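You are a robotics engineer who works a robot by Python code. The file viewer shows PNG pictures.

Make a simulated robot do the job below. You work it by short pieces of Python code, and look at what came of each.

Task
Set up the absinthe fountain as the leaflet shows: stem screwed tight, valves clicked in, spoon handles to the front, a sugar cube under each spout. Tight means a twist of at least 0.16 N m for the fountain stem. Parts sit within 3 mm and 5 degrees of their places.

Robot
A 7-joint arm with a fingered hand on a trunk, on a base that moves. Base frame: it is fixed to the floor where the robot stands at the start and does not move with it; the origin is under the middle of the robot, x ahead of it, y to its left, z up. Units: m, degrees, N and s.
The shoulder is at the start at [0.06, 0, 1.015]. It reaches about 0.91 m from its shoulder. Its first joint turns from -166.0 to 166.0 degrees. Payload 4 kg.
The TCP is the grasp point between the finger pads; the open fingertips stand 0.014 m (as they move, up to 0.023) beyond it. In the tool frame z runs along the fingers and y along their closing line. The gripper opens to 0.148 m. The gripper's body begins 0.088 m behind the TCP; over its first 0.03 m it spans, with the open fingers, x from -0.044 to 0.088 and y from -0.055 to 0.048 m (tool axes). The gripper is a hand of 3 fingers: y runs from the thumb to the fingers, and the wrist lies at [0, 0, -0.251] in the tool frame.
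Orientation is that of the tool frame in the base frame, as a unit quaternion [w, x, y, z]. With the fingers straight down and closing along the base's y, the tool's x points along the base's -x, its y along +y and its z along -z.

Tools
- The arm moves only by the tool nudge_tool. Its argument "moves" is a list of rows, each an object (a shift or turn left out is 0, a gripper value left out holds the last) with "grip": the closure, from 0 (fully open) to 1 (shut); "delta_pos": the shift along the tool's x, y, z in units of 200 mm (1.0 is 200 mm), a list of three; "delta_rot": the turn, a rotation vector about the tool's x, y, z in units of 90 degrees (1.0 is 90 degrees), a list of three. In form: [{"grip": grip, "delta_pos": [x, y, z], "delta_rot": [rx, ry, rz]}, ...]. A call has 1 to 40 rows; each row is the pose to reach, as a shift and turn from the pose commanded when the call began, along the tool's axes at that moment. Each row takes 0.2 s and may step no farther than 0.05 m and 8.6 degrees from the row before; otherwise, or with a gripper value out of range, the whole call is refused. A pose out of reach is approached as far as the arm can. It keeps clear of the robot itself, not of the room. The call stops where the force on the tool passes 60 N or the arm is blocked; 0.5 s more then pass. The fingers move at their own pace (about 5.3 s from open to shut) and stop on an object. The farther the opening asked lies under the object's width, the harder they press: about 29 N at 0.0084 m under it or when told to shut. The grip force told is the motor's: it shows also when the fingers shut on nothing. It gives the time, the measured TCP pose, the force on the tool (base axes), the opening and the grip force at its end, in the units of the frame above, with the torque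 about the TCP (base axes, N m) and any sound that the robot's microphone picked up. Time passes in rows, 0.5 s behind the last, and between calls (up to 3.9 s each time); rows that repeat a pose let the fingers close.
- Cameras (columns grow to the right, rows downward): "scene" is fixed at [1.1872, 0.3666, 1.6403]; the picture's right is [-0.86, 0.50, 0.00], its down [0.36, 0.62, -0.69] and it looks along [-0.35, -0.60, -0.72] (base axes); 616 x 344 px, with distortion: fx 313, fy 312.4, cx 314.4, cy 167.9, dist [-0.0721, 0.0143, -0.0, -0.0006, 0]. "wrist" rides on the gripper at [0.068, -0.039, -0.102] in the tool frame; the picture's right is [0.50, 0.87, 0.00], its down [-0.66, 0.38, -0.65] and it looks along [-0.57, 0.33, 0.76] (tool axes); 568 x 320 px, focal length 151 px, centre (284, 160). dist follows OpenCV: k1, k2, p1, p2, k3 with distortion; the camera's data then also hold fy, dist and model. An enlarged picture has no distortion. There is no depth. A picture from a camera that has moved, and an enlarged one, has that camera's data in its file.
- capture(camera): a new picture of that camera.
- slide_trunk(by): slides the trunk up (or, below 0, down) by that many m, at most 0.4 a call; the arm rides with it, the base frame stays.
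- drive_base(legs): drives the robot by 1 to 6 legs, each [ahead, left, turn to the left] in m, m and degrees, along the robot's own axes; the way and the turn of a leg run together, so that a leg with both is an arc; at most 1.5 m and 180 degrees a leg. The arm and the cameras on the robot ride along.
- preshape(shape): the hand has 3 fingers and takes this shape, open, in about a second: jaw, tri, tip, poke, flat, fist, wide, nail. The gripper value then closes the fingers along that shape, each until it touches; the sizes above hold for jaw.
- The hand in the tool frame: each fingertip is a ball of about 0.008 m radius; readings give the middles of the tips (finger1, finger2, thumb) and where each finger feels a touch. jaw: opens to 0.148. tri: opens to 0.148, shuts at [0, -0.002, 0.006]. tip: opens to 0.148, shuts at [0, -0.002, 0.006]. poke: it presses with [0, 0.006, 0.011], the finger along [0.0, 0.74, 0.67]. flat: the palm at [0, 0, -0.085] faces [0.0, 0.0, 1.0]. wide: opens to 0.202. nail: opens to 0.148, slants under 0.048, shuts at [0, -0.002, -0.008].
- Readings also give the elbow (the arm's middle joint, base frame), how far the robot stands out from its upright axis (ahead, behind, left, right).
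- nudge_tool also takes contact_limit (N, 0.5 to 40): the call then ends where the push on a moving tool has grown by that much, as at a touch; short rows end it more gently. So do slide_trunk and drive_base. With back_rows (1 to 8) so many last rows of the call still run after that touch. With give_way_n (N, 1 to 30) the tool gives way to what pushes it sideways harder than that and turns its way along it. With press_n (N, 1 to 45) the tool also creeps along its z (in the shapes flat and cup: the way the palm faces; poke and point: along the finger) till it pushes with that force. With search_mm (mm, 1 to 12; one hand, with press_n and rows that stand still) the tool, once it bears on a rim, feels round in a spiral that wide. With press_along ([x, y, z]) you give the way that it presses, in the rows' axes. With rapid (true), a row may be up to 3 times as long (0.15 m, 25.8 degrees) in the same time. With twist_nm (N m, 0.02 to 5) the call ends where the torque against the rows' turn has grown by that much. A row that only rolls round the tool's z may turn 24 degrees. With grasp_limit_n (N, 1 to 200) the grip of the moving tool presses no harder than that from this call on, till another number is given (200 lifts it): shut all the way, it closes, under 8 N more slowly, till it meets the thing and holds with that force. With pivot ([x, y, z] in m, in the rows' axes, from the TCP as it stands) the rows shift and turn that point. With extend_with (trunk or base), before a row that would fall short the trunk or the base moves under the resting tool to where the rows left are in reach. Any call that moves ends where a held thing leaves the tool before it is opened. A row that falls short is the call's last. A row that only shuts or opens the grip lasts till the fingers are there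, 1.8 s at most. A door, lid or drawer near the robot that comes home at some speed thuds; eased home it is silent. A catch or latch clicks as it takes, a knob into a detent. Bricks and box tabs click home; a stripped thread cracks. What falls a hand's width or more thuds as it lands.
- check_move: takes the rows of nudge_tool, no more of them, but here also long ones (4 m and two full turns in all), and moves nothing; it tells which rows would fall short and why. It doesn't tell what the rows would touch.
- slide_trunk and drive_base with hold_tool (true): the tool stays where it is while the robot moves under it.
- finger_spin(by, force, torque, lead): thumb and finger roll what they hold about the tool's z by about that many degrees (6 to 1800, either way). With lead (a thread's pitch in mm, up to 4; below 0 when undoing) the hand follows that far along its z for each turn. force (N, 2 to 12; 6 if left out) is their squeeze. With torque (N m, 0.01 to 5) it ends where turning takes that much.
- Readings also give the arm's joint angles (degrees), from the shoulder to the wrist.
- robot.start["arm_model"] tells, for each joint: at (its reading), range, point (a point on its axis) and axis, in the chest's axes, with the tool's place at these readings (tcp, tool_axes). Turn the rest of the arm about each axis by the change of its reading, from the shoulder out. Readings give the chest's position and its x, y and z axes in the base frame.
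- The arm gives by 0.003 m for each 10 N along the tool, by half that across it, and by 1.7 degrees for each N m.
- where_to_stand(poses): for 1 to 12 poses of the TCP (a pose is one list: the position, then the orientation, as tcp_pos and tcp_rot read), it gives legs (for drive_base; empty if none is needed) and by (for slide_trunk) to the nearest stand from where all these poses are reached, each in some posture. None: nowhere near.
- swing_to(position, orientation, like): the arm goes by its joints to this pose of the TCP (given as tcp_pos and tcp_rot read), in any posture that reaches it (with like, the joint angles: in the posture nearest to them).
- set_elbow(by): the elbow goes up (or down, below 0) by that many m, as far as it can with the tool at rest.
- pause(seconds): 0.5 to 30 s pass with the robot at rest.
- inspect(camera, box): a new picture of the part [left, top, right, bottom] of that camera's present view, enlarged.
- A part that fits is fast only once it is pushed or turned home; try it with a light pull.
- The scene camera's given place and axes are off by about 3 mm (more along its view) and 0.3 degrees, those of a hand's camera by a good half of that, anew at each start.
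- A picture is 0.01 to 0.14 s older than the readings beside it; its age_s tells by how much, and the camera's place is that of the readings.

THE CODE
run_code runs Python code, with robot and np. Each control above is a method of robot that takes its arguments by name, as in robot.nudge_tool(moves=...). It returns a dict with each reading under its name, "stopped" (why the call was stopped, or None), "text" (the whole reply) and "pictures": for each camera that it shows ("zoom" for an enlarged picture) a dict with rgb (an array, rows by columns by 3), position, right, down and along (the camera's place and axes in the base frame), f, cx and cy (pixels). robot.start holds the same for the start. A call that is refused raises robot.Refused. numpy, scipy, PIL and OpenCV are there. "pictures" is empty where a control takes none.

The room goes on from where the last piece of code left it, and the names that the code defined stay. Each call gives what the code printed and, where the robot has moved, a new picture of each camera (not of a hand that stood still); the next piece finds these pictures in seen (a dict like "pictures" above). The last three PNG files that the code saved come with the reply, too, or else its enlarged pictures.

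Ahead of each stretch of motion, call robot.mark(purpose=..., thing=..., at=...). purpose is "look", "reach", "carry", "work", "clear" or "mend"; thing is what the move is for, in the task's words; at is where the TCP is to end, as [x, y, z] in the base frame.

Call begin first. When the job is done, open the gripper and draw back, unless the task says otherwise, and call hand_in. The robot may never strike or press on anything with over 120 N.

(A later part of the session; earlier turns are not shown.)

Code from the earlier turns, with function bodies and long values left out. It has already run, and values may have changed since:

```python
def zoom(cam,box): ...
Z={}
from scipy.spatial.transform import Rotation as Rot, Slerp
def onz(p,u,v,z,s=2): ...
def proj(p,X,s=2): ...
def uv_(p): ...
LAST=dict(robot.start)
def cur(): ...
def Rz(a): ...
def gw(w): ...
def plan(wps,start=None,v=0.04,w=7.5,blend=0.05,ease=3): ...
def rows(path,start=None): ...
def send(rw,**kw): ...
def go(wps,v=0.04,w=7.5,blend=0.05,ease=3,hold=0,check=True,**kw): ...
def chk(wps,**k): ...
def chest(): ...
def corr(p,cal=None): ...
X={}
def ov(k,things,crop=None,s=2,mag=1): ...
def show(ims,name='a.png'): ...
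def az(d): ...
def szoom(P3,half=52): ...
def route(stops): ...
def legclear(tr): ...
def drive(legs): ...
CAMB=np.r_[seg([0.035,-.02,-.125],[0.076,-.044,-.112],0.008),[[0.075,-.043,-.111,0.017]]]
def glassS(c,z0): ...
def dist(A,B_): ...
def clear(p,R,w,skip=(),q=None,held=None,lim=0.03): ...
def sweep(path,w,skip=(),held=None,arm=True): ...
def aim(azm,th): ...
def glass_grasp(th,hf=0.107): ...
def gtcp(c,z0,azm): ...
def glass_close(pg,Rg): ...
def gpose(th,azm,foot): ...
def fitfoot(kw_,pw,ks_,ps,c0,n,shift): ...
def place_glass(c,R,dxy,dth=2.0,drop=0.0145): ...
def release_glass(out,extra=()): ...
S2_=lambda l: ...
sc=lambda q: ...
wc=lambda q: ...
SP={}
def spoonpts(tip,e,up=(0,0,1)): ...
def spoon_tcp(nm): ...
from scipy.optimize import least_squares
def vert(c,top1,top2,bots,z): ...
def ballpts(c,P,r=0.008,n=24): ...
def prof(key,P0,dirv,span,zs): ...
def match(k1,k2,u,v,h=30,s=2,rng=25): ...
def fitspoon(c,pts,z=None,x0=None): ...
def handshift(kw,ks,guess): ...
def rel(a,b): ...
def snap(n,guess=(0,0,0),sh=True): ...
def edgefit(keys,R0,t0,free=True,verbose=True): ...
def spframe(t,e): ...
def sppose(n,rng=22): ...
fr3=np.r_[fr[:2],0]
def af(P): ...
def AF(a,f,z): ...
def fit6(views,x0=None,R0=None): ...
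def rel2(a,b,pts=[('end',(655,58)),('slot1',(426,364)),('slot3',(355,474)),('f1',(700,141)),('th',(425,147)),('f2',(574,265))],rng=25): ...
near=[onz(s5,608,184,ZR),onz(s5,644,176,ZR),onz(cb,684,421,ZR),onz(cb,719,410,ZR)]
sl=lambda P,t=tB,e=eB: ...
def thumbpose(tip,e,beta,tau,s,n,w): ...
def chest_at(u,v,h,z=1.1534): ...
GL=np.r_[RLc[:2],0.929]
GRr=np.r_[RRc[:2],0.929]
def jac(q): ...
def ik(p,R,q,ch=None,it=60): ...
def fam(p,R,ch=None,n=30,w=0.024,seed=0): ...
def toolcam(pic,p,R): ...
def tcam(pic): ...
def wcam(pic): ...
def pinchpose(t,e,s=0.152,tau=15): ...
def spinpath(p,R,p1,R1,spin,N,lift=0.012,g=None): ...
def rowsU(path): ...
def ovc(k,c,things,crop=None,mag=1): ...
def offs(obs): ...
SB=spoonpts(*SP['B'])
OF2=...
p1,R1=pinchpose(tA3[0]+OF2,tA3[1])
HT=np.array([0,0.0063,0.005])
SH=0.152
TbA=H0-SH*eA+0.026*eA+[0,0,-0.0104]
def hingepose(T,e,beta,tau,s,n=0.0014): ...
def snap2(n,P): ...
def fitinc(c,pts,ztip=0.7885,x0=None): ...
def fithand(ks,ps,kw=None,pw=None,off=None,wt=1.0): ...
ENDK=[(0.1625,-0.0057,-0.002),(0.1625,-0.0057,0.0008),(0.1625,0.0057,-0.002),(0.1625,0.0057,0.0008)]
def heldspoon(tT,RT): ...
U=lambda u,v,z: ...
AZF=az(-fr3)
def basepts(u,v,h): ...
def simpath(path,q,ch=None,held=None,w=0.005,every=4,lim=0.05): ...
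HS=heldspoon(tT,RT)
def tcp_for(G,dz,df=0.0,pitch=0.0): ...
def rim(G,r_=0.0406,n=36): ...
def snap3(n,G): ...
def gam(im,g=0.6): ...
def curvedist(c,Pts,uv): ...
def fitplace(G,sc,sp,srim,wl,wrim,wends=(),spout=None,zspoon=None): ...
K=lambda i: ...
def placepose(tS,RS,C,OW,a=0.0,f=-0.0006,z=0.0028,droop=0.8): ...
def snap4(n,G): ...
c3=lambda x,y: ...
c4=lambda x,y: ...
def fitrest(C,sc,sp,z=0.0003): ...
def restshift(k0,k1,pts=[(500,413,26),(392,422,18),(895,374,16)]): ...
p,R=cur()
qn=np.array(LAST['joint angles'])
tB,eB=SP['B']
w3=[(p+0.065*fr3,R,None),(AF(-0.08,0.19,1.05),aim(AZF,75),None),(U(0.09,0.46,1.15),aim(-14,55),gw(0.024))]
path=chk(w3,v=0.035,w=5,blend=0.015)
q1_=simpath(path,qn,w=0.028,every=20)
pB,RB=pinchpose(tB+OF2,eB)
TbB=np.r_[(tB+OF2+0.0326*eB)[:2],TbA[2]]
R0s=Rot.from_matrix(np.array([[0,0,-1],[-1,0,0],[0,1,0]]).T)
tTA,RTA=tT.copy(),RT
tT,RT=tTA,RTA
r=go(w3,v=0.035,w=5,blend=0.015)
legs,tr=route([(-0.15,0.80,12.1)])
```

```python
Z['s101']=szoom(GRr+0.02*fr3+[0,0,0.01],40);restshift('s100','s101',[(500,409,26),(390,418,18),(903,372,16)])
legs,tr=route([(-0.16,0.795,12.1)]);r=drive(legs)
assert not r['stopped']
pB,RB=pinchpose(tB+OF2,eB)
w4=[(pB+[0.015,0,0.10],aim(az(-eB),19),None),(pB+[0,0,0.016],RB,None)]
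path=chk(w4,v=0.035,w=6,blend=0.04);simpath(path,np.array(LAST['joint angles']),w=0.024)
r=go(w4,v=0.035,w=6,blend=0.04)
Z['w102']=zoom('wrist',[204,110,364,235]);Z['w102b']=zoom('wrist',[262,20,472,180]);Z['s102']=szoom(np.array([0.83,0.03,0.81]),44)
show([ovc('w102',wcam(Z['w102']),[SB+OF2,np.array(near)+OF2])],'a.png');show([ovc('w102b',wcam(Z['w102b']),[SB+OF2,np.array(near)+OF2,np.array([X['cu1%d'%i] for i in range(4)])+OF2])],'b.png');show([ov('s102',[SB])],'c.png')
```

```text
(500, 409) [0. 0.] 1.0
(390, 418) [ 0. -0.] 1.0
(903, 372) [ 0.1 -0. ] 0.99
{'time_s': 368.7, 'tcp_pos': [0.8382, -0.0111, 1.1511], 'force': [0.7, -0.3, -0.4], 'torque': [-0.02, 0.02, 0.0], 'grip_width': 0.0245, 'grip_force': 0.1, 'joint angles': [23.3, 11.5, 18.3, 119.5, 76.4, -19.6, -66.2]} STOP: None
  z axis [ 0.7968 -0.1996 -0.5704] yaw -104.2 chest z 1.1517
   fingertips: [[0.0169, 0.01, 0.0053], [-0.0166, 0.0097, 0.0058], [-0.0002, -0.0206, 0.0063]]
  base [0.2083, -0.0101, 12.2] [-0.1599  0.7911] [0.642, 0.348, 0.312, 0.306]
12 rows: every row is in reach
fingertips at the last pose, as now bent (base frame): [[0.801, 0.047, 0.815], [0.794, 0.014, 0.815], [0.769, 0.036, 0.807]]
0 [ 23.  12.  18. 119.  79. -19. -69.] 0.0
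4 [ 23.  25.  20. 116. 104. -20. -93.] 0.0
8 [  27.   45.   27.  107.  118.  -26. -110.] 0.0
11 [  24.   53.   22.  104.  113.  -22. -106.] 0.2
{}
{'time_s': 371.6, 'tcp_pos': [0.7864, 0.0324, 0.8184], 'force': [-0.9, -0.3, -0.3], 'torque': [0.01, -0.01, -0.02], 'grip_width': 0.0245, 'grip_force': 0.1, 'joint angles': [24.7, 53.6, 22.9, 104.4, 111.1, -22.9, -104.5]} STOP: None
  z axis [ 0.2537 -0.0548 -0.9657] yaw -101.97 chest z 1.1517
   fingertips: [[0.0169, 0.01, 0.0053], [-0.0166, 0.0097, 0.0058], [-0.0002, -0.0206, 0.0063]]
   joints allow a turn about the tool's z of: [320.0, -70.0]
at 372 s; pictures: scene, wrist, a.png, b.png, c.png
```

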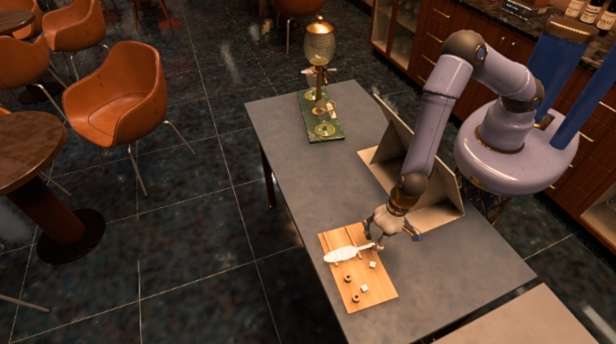

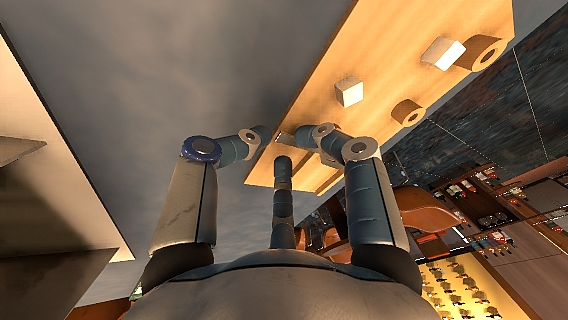

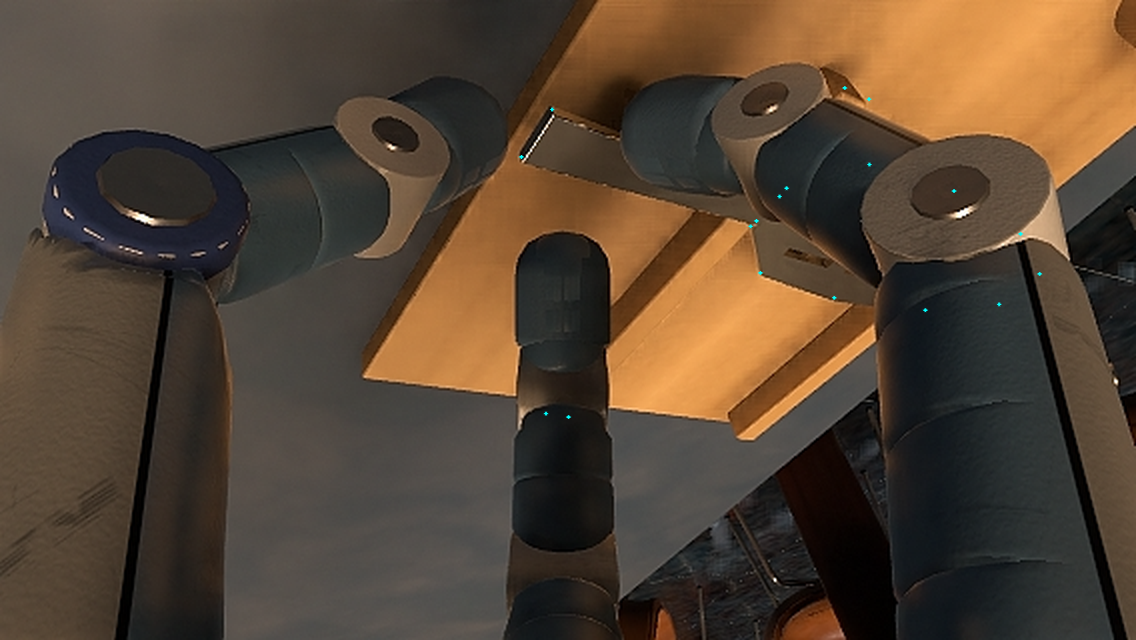

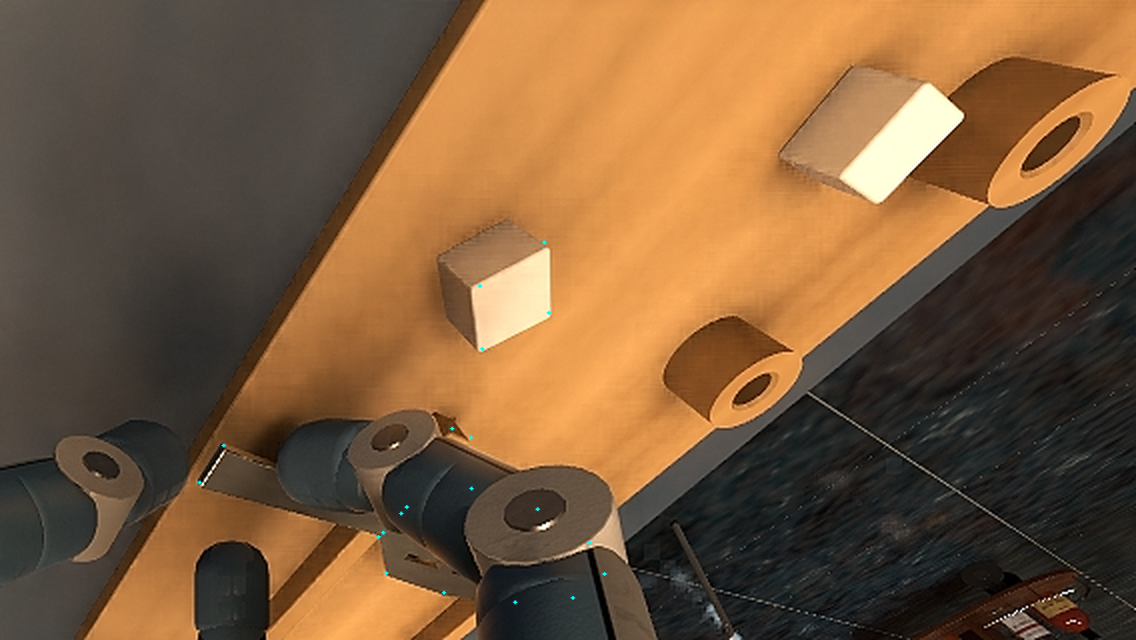

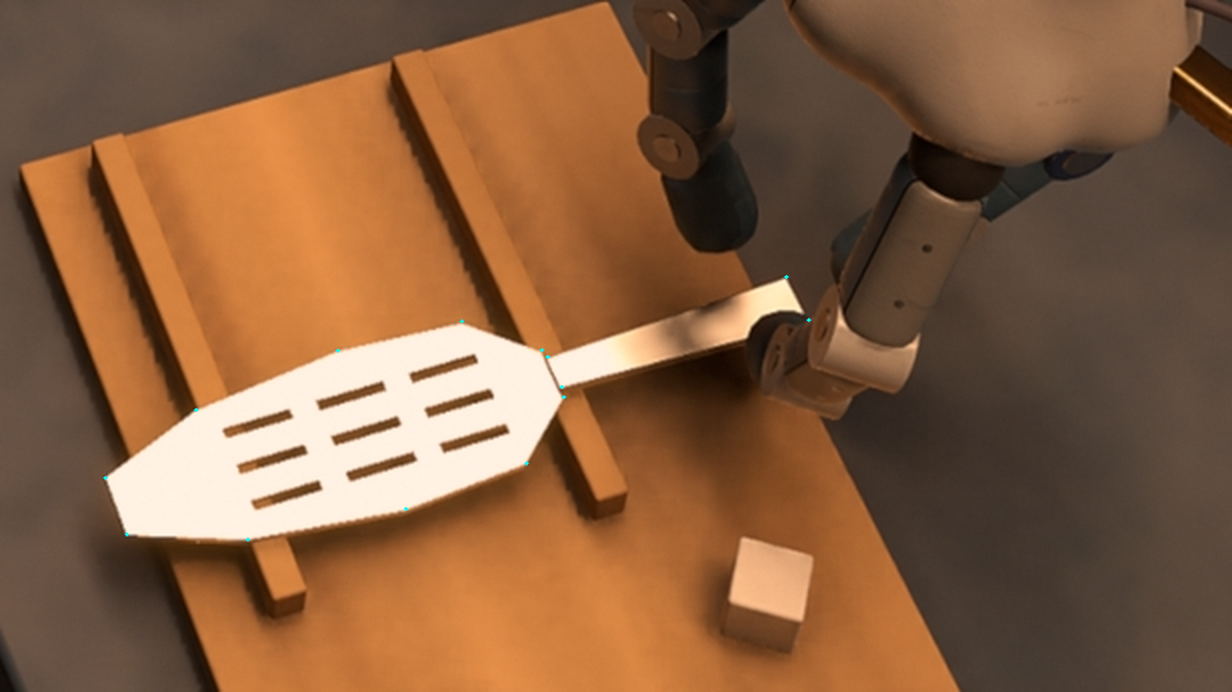

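```python
p86=np.array([0.7675,-0.0296,0.8173]);s86=corr(Z['s86']);cap=onz(s86,806,33,0.8173-0.0027+0.017);capT=R1.inv().apply(cap+OF2-p86)
p,R=cur();c=wcam(Z['w102']);cs_=corr(Z['s102'])
r_=least_squares(lambda d:np.r_[proj(c,SB[6]+d)-(524,162),proj(c,SB[7]+d)-(553,115),proj(c,SB[3]+d)-(761,277),2*(proj(cs_,p+R.apply(capT)-d)-(668,147))],OF2);OF3=r_.x;print(OF3*1000,r_.fun.round(1))
pB,RB=pinchpose(tB+OF3,eB)
r=go([(pB+[0,0,0.0002],RB,gw(0.020))],v=0.007,contact_limit=4)
if not r['stopped']: r=send([dict(grip=gw(0.0125))],grasp_limit_n=3)
PB=np.array([0.832,0.02,0.82]);snap2(103,PB)
```

```text
[ 2.6336 -0.855   2.4996] [ 0.5 -2.4  2.1 -2.3  0.6 -2.7  0.7  4.4]
{'time_s': 372.9, 'tcp_pos': [0.7866, 0.03, 0.8027], 'force': [-0.6, -0.1, 0.2], 'torque': [-0.01, 0.0, 0.0], 'grip_width': 0.0199, 'grip_force': 0.0, 'joint angles': [23.5, 55.5, 21.2, 103.5, 109.1, -21.5, -102.4]} STOP: None
  z axis [ 0.2521 -0.0564 -0.9661] yaw -102.14 chest z 1.1517
   fingertips: [[0.0149, 0.0092, 0.0056], [-0.0149, 0.009, 0.0059], [0.0003, -0.0183, 0.006]]
   joints allow a turn about the tool's z of: [320.0, -70.0]
{'time_s': 373.9, 'tcp_pos': [0.7866, 0.0299, 0.8029], 'force': [2.0, -1.0, 0.7], 'torque': [0.03, 0.01, -0.02], 'grip_width': 0.0156, 'grip_force': 2.8, 'joint angles': [23.5, 55.4, 21.2, 103.5, 109.1, -21.5, -102.4]} STOP: None
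  z axis [ 0.2534 -0.0576 -0.9656] yaw -101.99 chest z 1.1517
   mean force: [0.01, -0.09, -0.09]
   fingertips: [[0.0123, 0.0058, 0.0047], [-0.0129, 0.0055, 0.0046], [0.0004, -0.0124, 0.0046]]
   touch: [[0.0054, 0.006, 0.0049], [-0.0062, 0.0062, 0.005], -]
   joints allow a turn about the tool's z of: [320.0, -70.0]
at 374 s; pictures: scene, wrist, a.png, b.png
```

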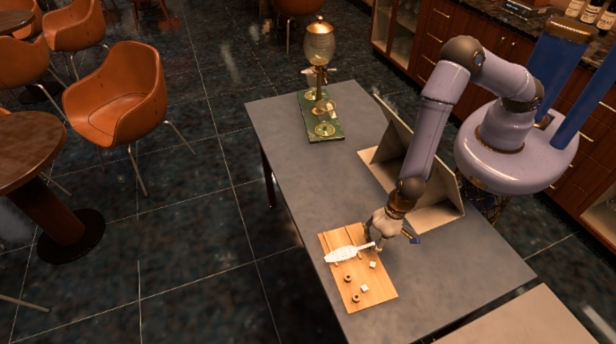

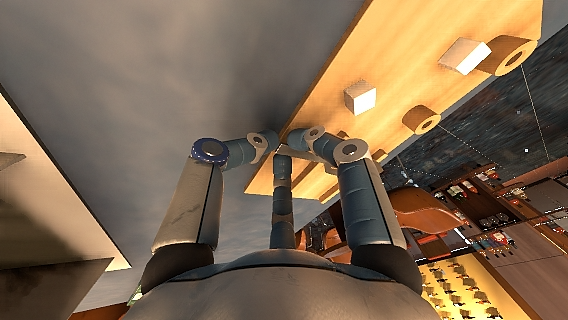

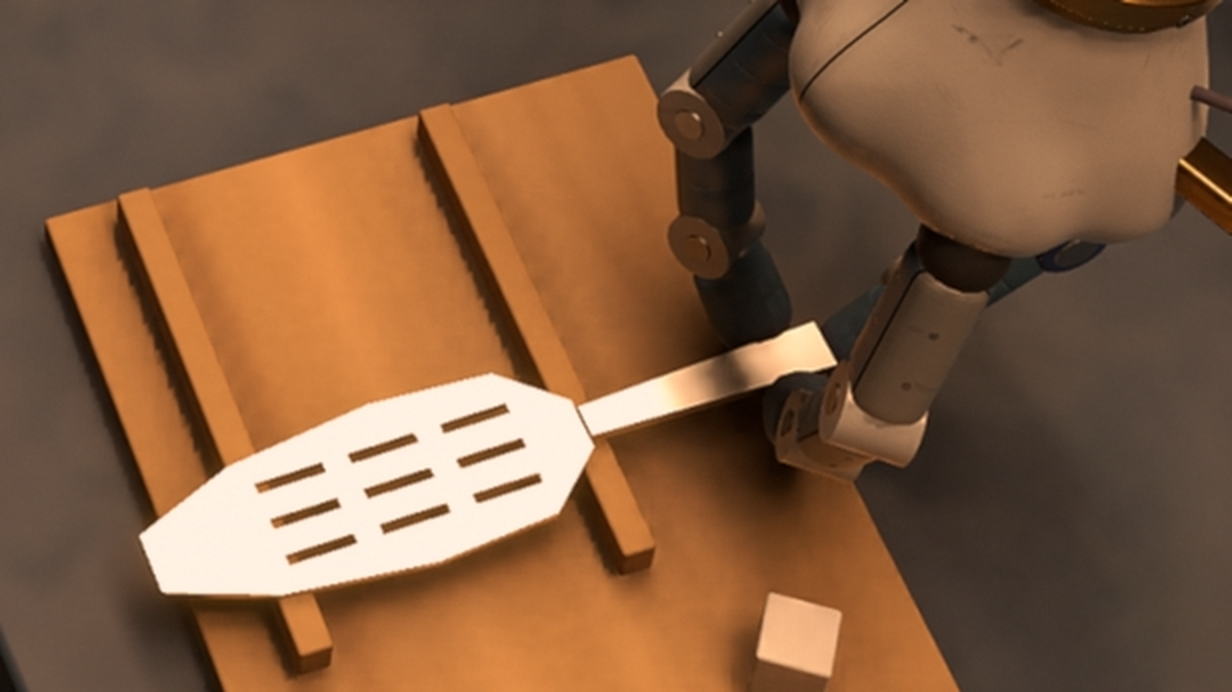

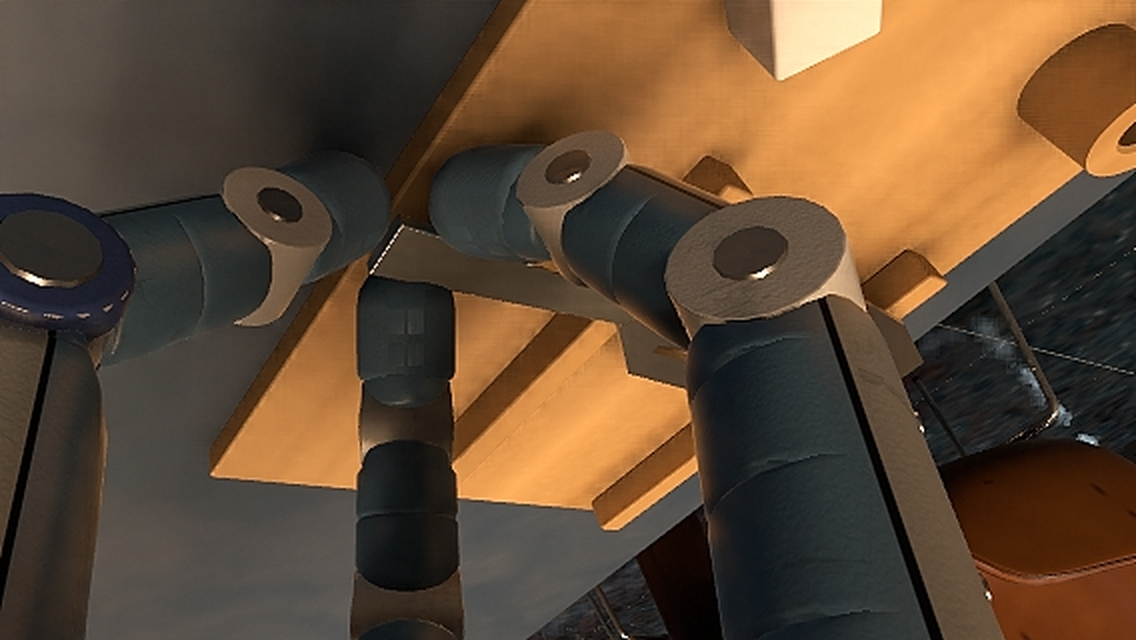

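```python
p,R=cur();H0=p+R.apply(HT);TbB=H0-SH*eB+0.0312*eB+[0,0,-0.0104]
wps=[(p+0.0345*eB+[0,0,0.0008],R,None),(*hingepose(TbB+0.003*eB,eB,8,17,SH),None),(*hingepose(TbB+0.0015*eB,eB,18,22,SH),None)]
path=chk(wps,v=0.008,blend=0.003);simpath(path,np.array(LAST['joint angles']),w=0.014,every=20)
robot.mark(purpose='work',thing='spoon',at=[float(x) for x in hingepose(TbB,eB,18,22,0.134)[0]])
r=go(wps,v=0.008,blend=0.003)
snap2(104,PB)
```

```text
11 rows: every row is in reach
fingertips at the last pose, as now bent (base frame): [[0.771, 0.048, 0.837], [0.766, 0.023, 0.837], [0.752, 0.04, 0.83]]
0 [  24.   55.   21.  104.  109.  -21. -102.] 0.0
10 [ 12.  45.   9. 116.  79. -13. -64.] 0.2
{'arm-leaflet': (33.1, 10), 'body-leaflet': (32.9, 10)}
{'time_s': 376.0, 'tcp_pos': [0.7572, 0.0369, 0.8296], 'force': [-0.3, 0.8, -0.4], 'torque': [0.01, 0.01, 0.0], 'grip_width': 0.0156, 'grip_force': 3.3, 'joint angles': [9.9, 46.4, 5.7, 114.8, 91.5, -9.6, -75.3]} STOP: stopped in row 9: the held thing left the tool; the commanded pose is now the measured one
  z axis [ 0.3255 -0.0642 -0.9434] yaw -102.13 chest z 1.1516
   fingertips: [[0.0123, 0.0058, 0.0047], [-0.0129, 0.0055, 0.0046], [-0.0004, -0.0138, 0.0043]]
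   touch: [[0.0048, 0.0058, 0.0054], [-0.0065, 0.0062, 0.0048], -]
   joints allow a turn about the tool's z of: [310.0, -350.0]
   stopped in row 9: the held thing left the tool; the commanded pose is now the measured one
at 376 s; pictures: scene, wrist, a.png, b.png
```

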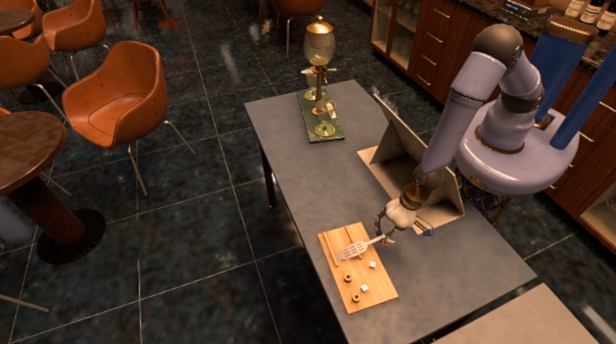

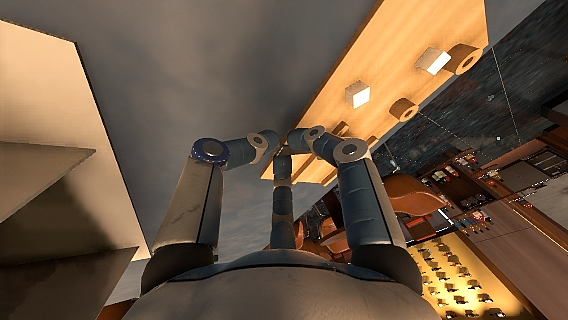

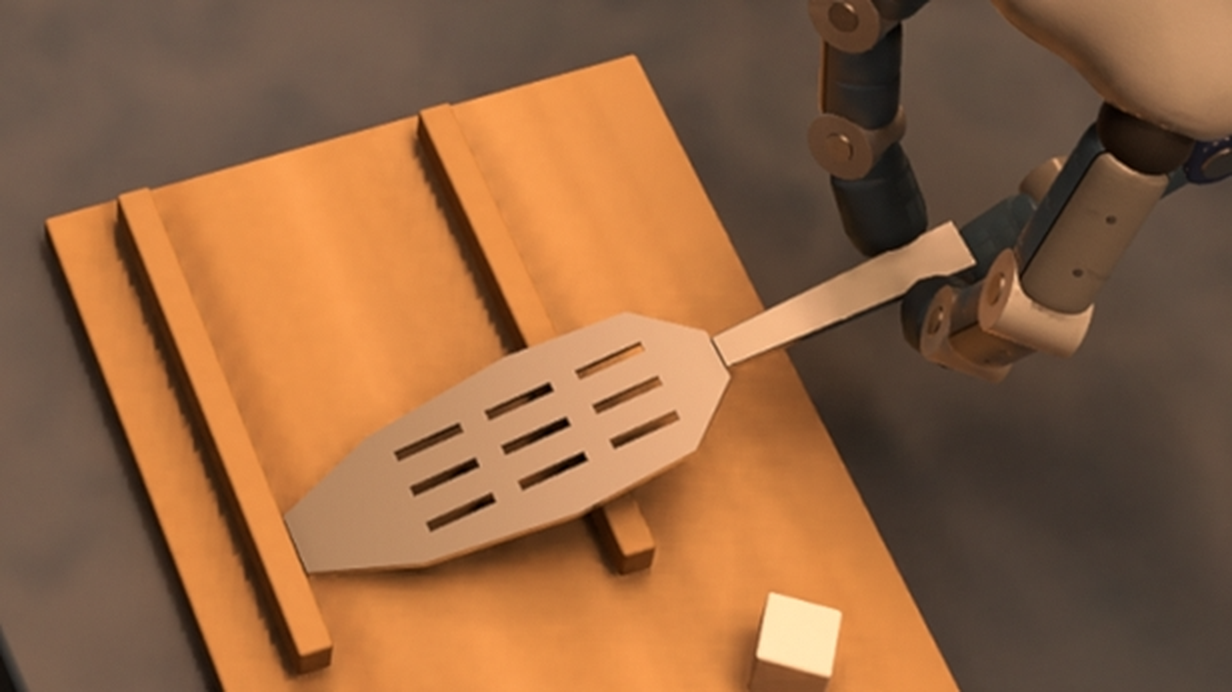

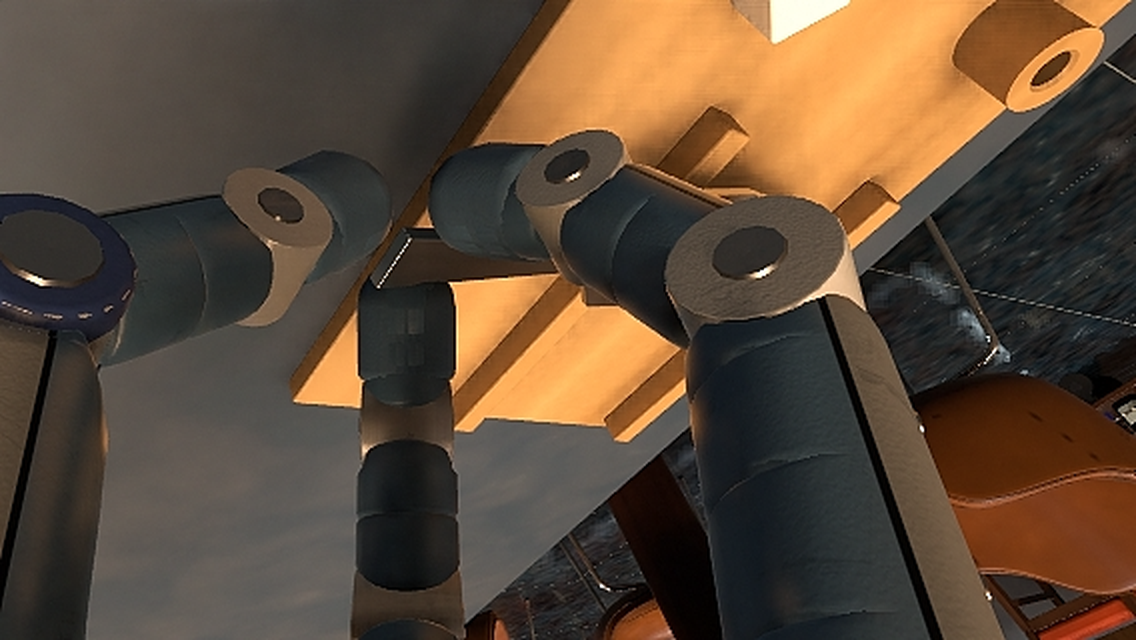

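```python
wps=[(*hingepose(TbB+0.001*eB,eB,18,22,SH),None),(*hingepose(TbB,eB,18,22,0.135),None)]
r=go(wps,v=0.005,blend=0.002,contact_limit=7)
snap2(105,PB)
```

```text
{'time_s': 377.9, 'tcp_pos': [0.7802, 0.0317, 0.833], 'force': [-0.5, -0.1, 0.5], 'torque': [-0.02, -0.06, 0.02], 'grip_width': 0.0156, 'grip_force': 2.8, 'joint angles': [8.1, 47.0, 3.1, 112.5, 86.2, -9.0, -69.9]} STOP: None
  z axis [ 0.367  -0.0799 -0.9268] yaw -102.25 chest z 1.1516
   fingertips: [[0.011, 0.0045, 0.0037], [-0.0129, 0.0055, 0.0046], [0.0003, -0.0129, 0.0054]]
   touch: [[0.0052, 0.0055, 0.0034], [-0.0064, 0.0059, 0.0035], [0.0003, -0.0105, -0.0056]]
   joints allow a turn about the tool's z of: [250.0, -350.0]
at 378 s; pictures: scene, wrist, a.png, b.png
```

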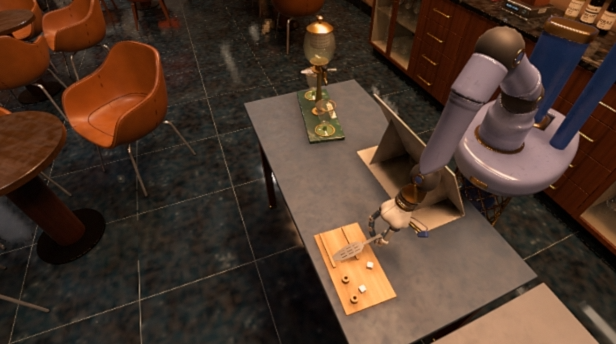

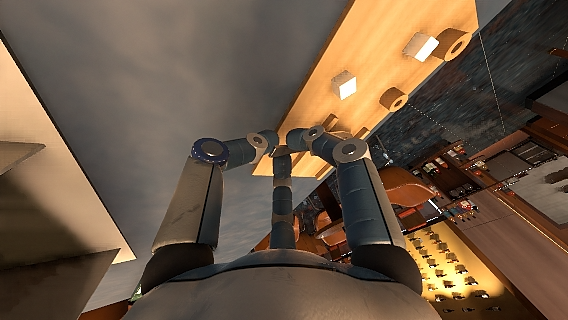

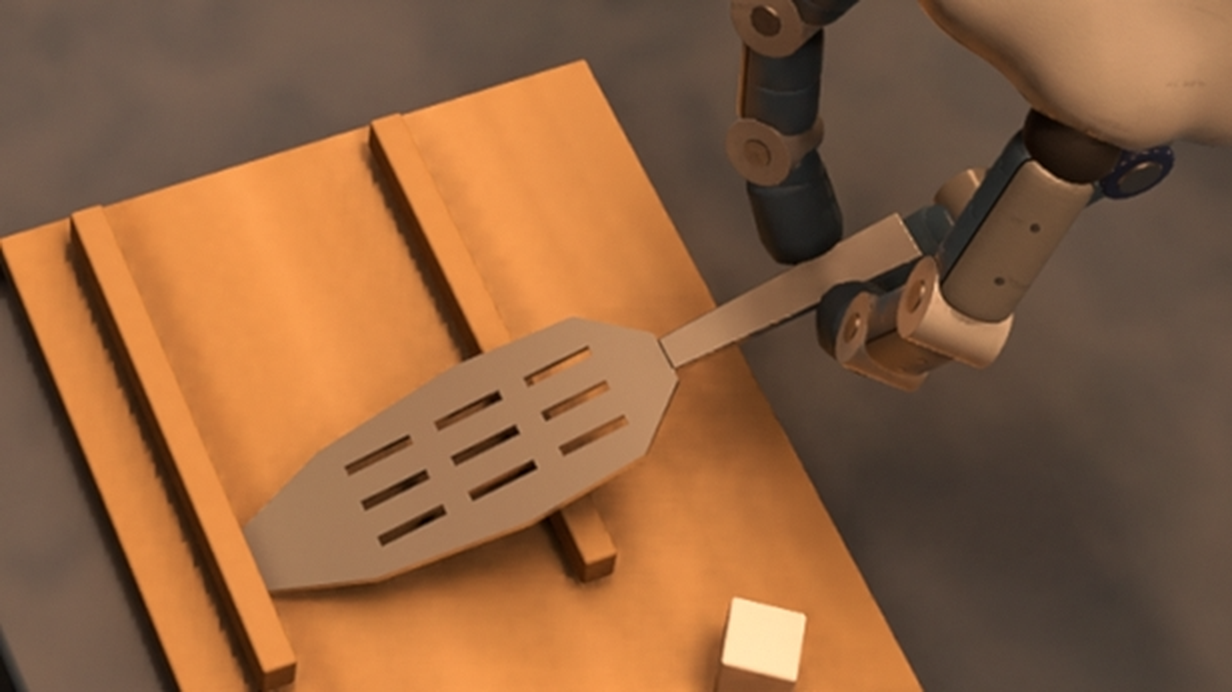

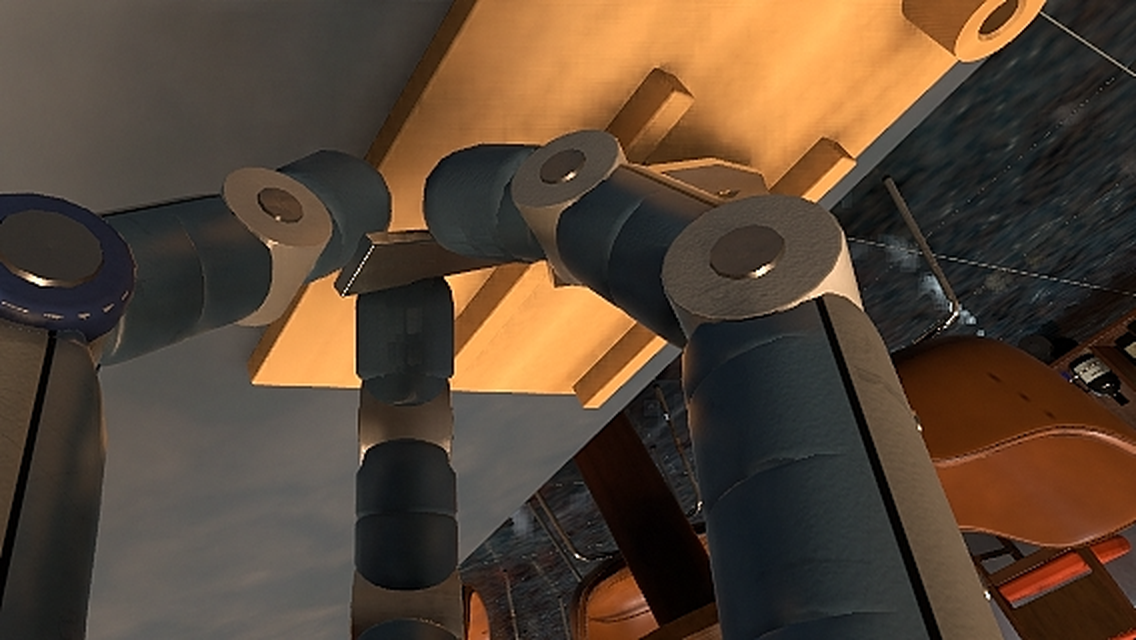

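```python
t,Rr=fitinc(corr(Z['s105']),{3:(573,317),10:(646,452),6:(897,213),7:(921,254),5:(659,340),8:(675,368),12:(381,579),1:(322,451),11:(521,524)},x0=[0.92,0.003,168,17,0])
e_=Rr.apply([1,0,0]);e_[2]=0;e_/=np.linalg.norm(e_)
p,R=cur();H=p+R.apply([-0.0006,0.0057,0.0035]);Tb2=np.r_[(t+OF3)[:2],TbB[2]];d=H-Tb2;sH=np.linalg.norm(d);bH=np.degrees(np.arcsin(d[2]/sH));print(sH,bH,az(d),az(e_))
e_=np.r_[d[:2],0]/np.linalg.norm(d[:2]);lft=np.cross([0,0,1],-e_)
b=np.radians(bH+9);Rn=aim(az(-e_),25);pn=Tb2+sH*(e_*np.cos(b)+np.array([0,0,np.sin(b)]))-Rn.apply([-0.0006,0.0057,0.0035])
robot.mark(purpose='work',thing='spoon',at=[float(x) for x in thumbpose(Tb2,e_,45,33,0.131,-0.008,0.015)[0]])
r=go([(pn,Rn,None)],v=0.008)
snap2(106,PB+[0.01,0,0.02])
```

```text
[  0.9195   0.0068 170.0735  16.9084  -2.3677] rms 2.71
0.14409747784785953 17.19071642758615 170.05738168753263 170.0734823821563
{'time_s': 379.0, 'tcp_pos': [0.7864, 0.029, 0.8524], 'force': [0.2, -0.7, 0.2], 'torque': [0.0, 0.0, -0.02], 'grip_width': 0.0155, 'grip_force': 3.2, 'joint angles': [9.4, 44.5, 4.2, 113.9, 76.8, -9.7, -63.2]} STOP: stopped in row 5: the held thing left the tool; the commanded pose is now the measured one
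  z axis [ 0.4119 -0.0759 -0.908 ] yaw -100.31 chest z 1.1516
   fingertips: [[0.011, 0.0045, 0.0037], [-0.0129, 0.0055, 0.0046], [0.0005, -0.0127, 0.0037]]
   touch: [[0.0044, 0.0047, 0.0037], [-0.0059, 0.006, 0.0039], -]
   joints allow a turn about the tool's z of: [280.0, -280.0]
   stopped in row 5: the held thing left the tool; the commanded pose is now the measured one
at 379 s; pictures: scene, wrist, a.png, b.png
```

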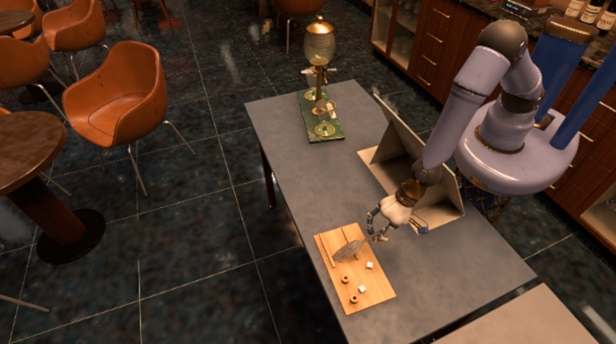

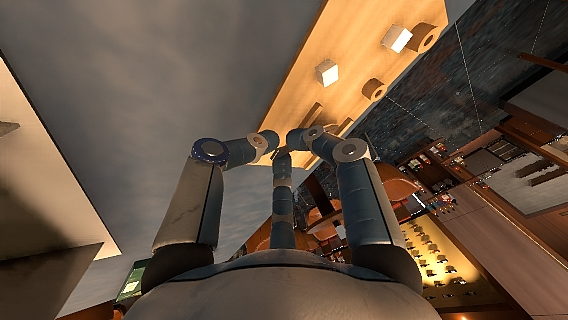

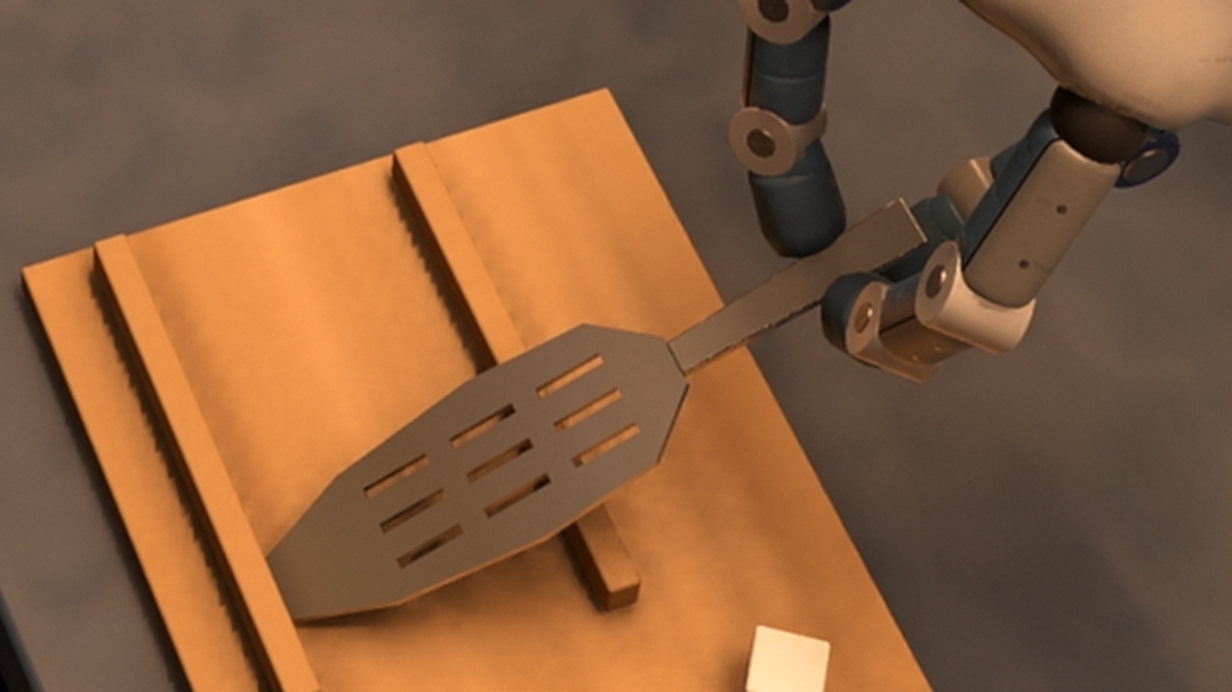

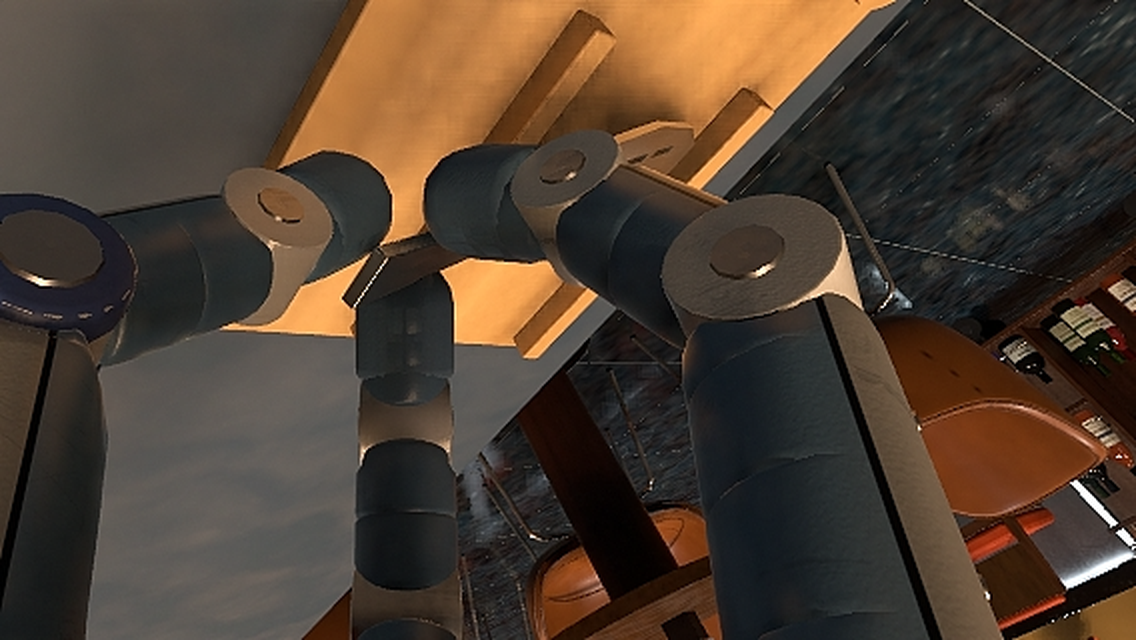

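```python
def thumbpose2(tip,e,beta,tau,s,roll,dl,d=0.015):
    b=np.radians(beta);a=e*np.cos(b)+np.array([0,0,np.sin(b)]);nn=-e*np.sin(b)+np.array([0,0,np.cos(b)])
    R=Rot.from_rotvec(-a*np.radians(roll))*aim(az(-e),tau);c=tip+s*a-0.008*nn+dl*np.cross([0,0,1],-e);return c-R.apply([0,-d,0.005]),R
p,R=cur();thc=p+R.apply([0.0005,-0.015,0.005]);d=thc-Tb2;print(np.linalg.norm(d),np.degrees(np.arcsin(d[2]/np.linalg.norm(d)))+3,d@lft)
W_=0.019
wps=[(*thumbpose2(Tb2,e_,b,ta,s,ro,dl),gw(W_)) for b,ta,s,ro,dl in [(27,26,0.148,0,0.0006),(36,29,0.138,-5,-0.0005),(46,34,0.130,-15,-0.0018)]]
path=chk(wps,v=0.008,w=3,blend=0.02);simpath(path,np.array(LAST['joint angles']),w=W_,every=20)
r=send([dict(grip=gw(W_))]+rows(path))
snap2(107,PB+[0.03,0,0.04])
```

```text
0.15806935701723257 22.30888528312695 -0.00016148108525694763
11 rows: every row is in reach
fingertips at the last pose, as now bent (base frame): [[0.844, 0.035, 0.887], [0.845, 0.011, 0.891], [0.829, 0.022, 0.879]]
0 [ 10.  44.   4. 114.  76. -10. -63.] 0.1
10 [  8.  44.   4. 111.  64. -16. -66.] 0.1
{}
{'time_s': 381.9, 'tcp_pos': [0.838, 0.025, 0.8909], 'force': [-0.7, -0.1, -0.7], 'torque': [0.02, 0.02, -0.01], 'grip_width': 0.0199, 'grip_force': 0.1, 'joint angles': [7.1, 43.6, 3.1, 110.2, 65.5, -15.2, -66.1]} STOP: None
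  z axis [ 0.5456 -0.1405 -0.8262] yaw -89.05 chest z 1.1516
   fingertips: [[0.0148, 0.0093, 0.0061], [-0.015, 0.0086, 0.0059], [-0.0007, -0.0179, 0.0059]]
   joints allow a turn about the tool's z of: [300.0, -300.0]
at 382 s; pictures: scene, wrist, a.png, b.png
```

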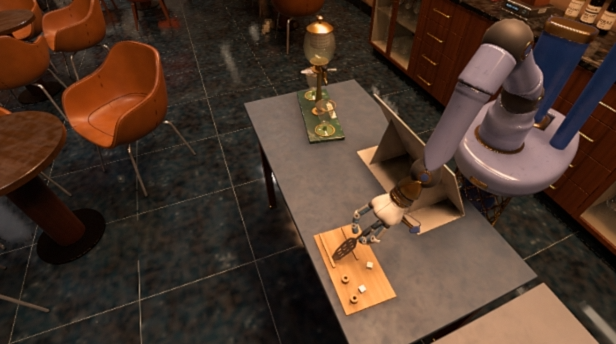

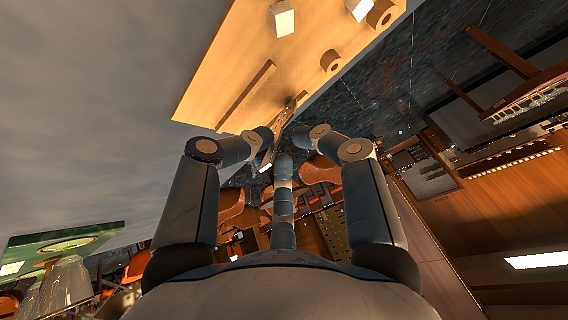

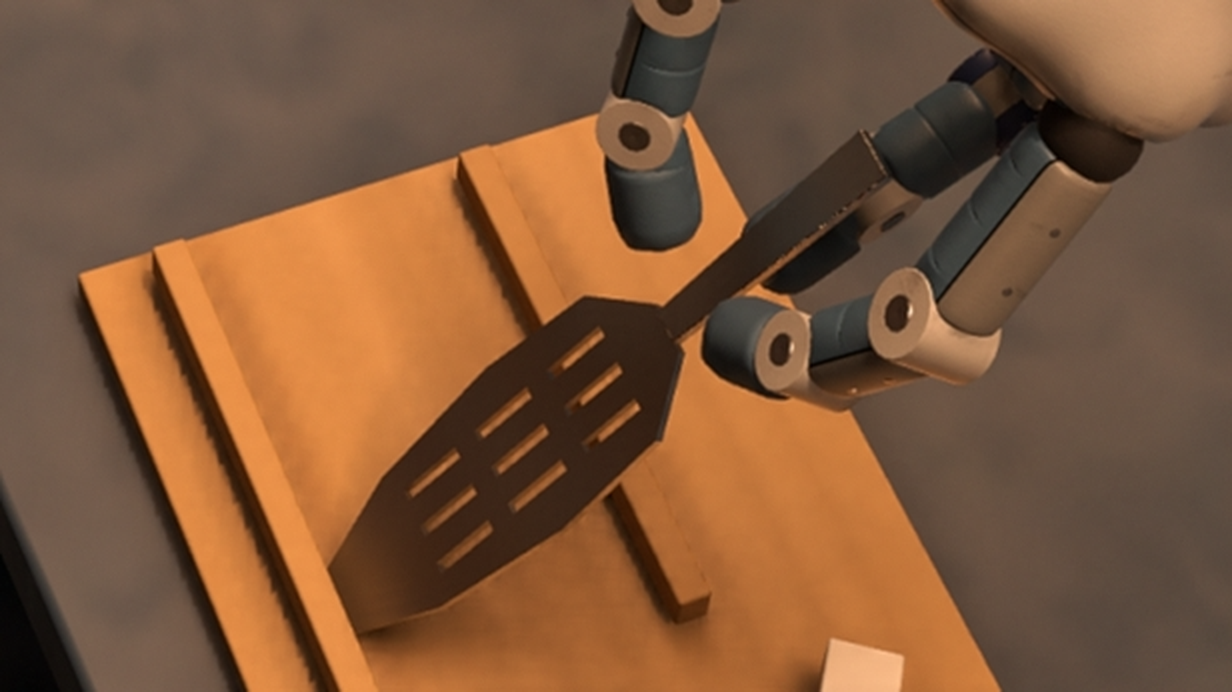

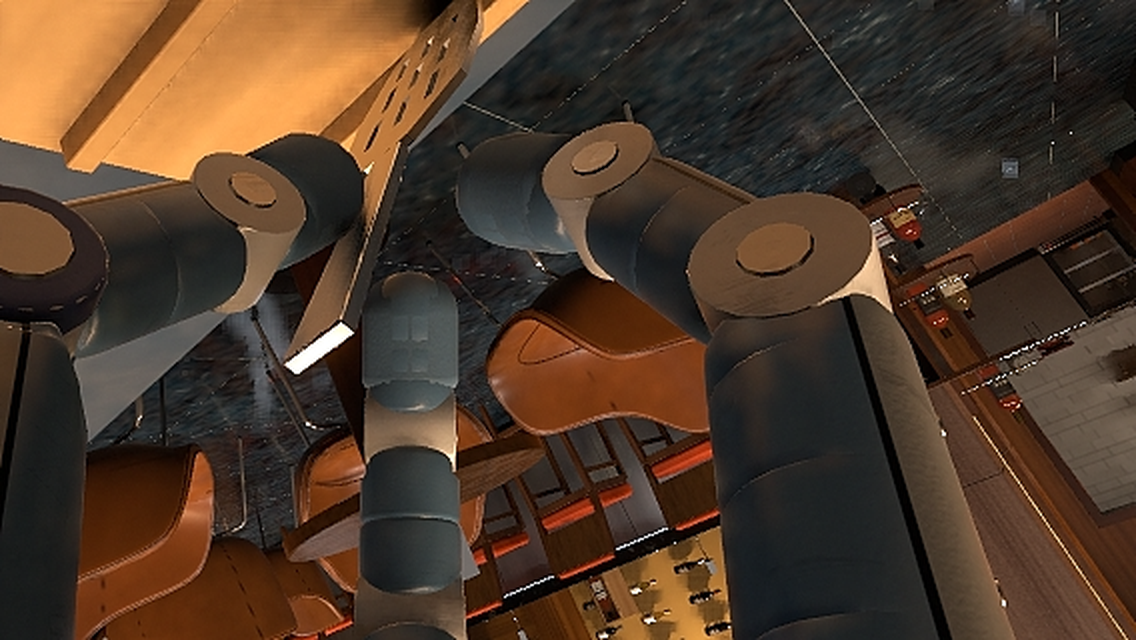

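```python
t,Rr=fitinc(corr(Z['s107']),{3:(584,295),10:(658,439),6:(861,129),7:(887,177),5:(663,306),8:(677,335),12:(439,607),1:(385,476),2:(485,370),11:(557,529)},ztip=0.788,x0=[0.92,0.007,170,46,0])
p,R=cur();print('axis in tool',[R.inv().apply(t+OF3+Rr.apply([s,0,-0.0006])-p).round(4) for s in (0.103,0.128,0.1625)])
Rt=R.inv()*Rr;tc=tcam(Z['w107'])
ob=dict(zip(ENDK+[(0.1032,-0.0039,-0.002),(0.1032,-0.0039,0.0008)],[(341,319),(355,332),(282,362),(296,375),(399,142),(411,148)]))
r_=least_squares(lambda x:np.concatenate([proj(tc,x+Rt.apply(np.array(k)-[0.128,0,-0.0006]))-v for k,v in ob.items()]),[0,-0.005,0.005]);print(r_.x,np.round(r_.fun,1))
print('tips in spoon frame (s,l,n)',[(Rt.inv().apply(np.array(f_)-r_.x)+[0.128,0,0]).round(4) for f_ in LAST['fingertips']])
```

```text
[  0.92     0.0063 169.0473  46.3858  -1.3972] rms 2.28
axis in tool [array([-0.0014, -0.0026,  0.0304]), array([-0.0011, -0.0067,  0.0058]), array([-0.0008, -0.0124, -0.0283])]
[ 0.0004 -0.0089  0.003 ] [-1.1  0.5  0.3  1.7 -0.5 -1.1  0.7 -1.1  1.6 -2.4 -0.5  2.3]
tips in spoon frame (s,l,n) [array([ 0.1221, -0.019 ,  0.0124]), array([0.1221, 0.0097, 0.0205]), array([ 0.1267,  0.0037, -0.0087])]
at 382 s; pictures: none, as the robot has not moved
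```

```python
r=send([dict(grip=1.0,delta_pos=[0.0005/0.2,-0.003/0.2,0],delta_rot=[-2/90,0,0])]*2,grasp_limit_n=7.5)
r=send([dict(grip=1.0)],grasp_limit_n=14)
snap2(108,PB+[0.03,0,0.04])
```

```text
{'time_s': 382.7, 'tcp_pos': [0.8359, 0.0229, 0.8878], 'force': [-0.4, -0.2, -0.2], 'torque': [0.0, 0.02, 0.04], 'grip_width': 0.0035, 'grip_force': 0.7, 'joint angles': [11.3, 43.9, 8.1, 112.3, 56.3, -19.8, -59.1]} STOP: None
  z axis [ 0.5744 -0.1356 -0.8073] yaw -88.89 chest z 1.1516
   fingertips: [[0.0077, 0.0048, 0.0055], [-0.0082, 0.0049, 0.0061], [0.0001, -0.0115, 0.0066]]
   touch: [[0.002, 0.0013, 0.0073], [-0.0036, -0.0004, 0.0072], [-0.0023, -0.0054, 0.0054]]
   joints allow a turn about the tool's z of: [300.0, -300.0]
{'time_s': 383.4, 'tcp_pos': [0.8361, 0.0229, 0.8878], 'force': [0.1, 0.1, 0.0], 'torque': [0.0, -0.02, -0.04], 'grip_width': 0.0028, 'grip_force': 11.2, 'joint angles': [11.3, 43.9, 8.1, 112.3, 56.3, -19.8, -59.1]} STOP: None
  z axis [ 0.5744 -0.1356 -0.8073] yaw -88.89 chest z 1.1516
   mean force: [-0.44, 0.19, 0.36]
   fingertips: [[0.0053, 0.0024, 0.0046], [-0.0053, 0.0029, 0.0048], [-0.0003, -0.0085, 0.0048]]
   touch: [[0.0007, 0.0005, 0.0048], [-0.002, -0.0002, 0.0061], [-0.0024, -0.0033, 0.0045]]
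   joints allow a turn about the tool's z of: [300.0, -300.0]
at 383 s; pictures: scene, wrist, a.png, b.png
```

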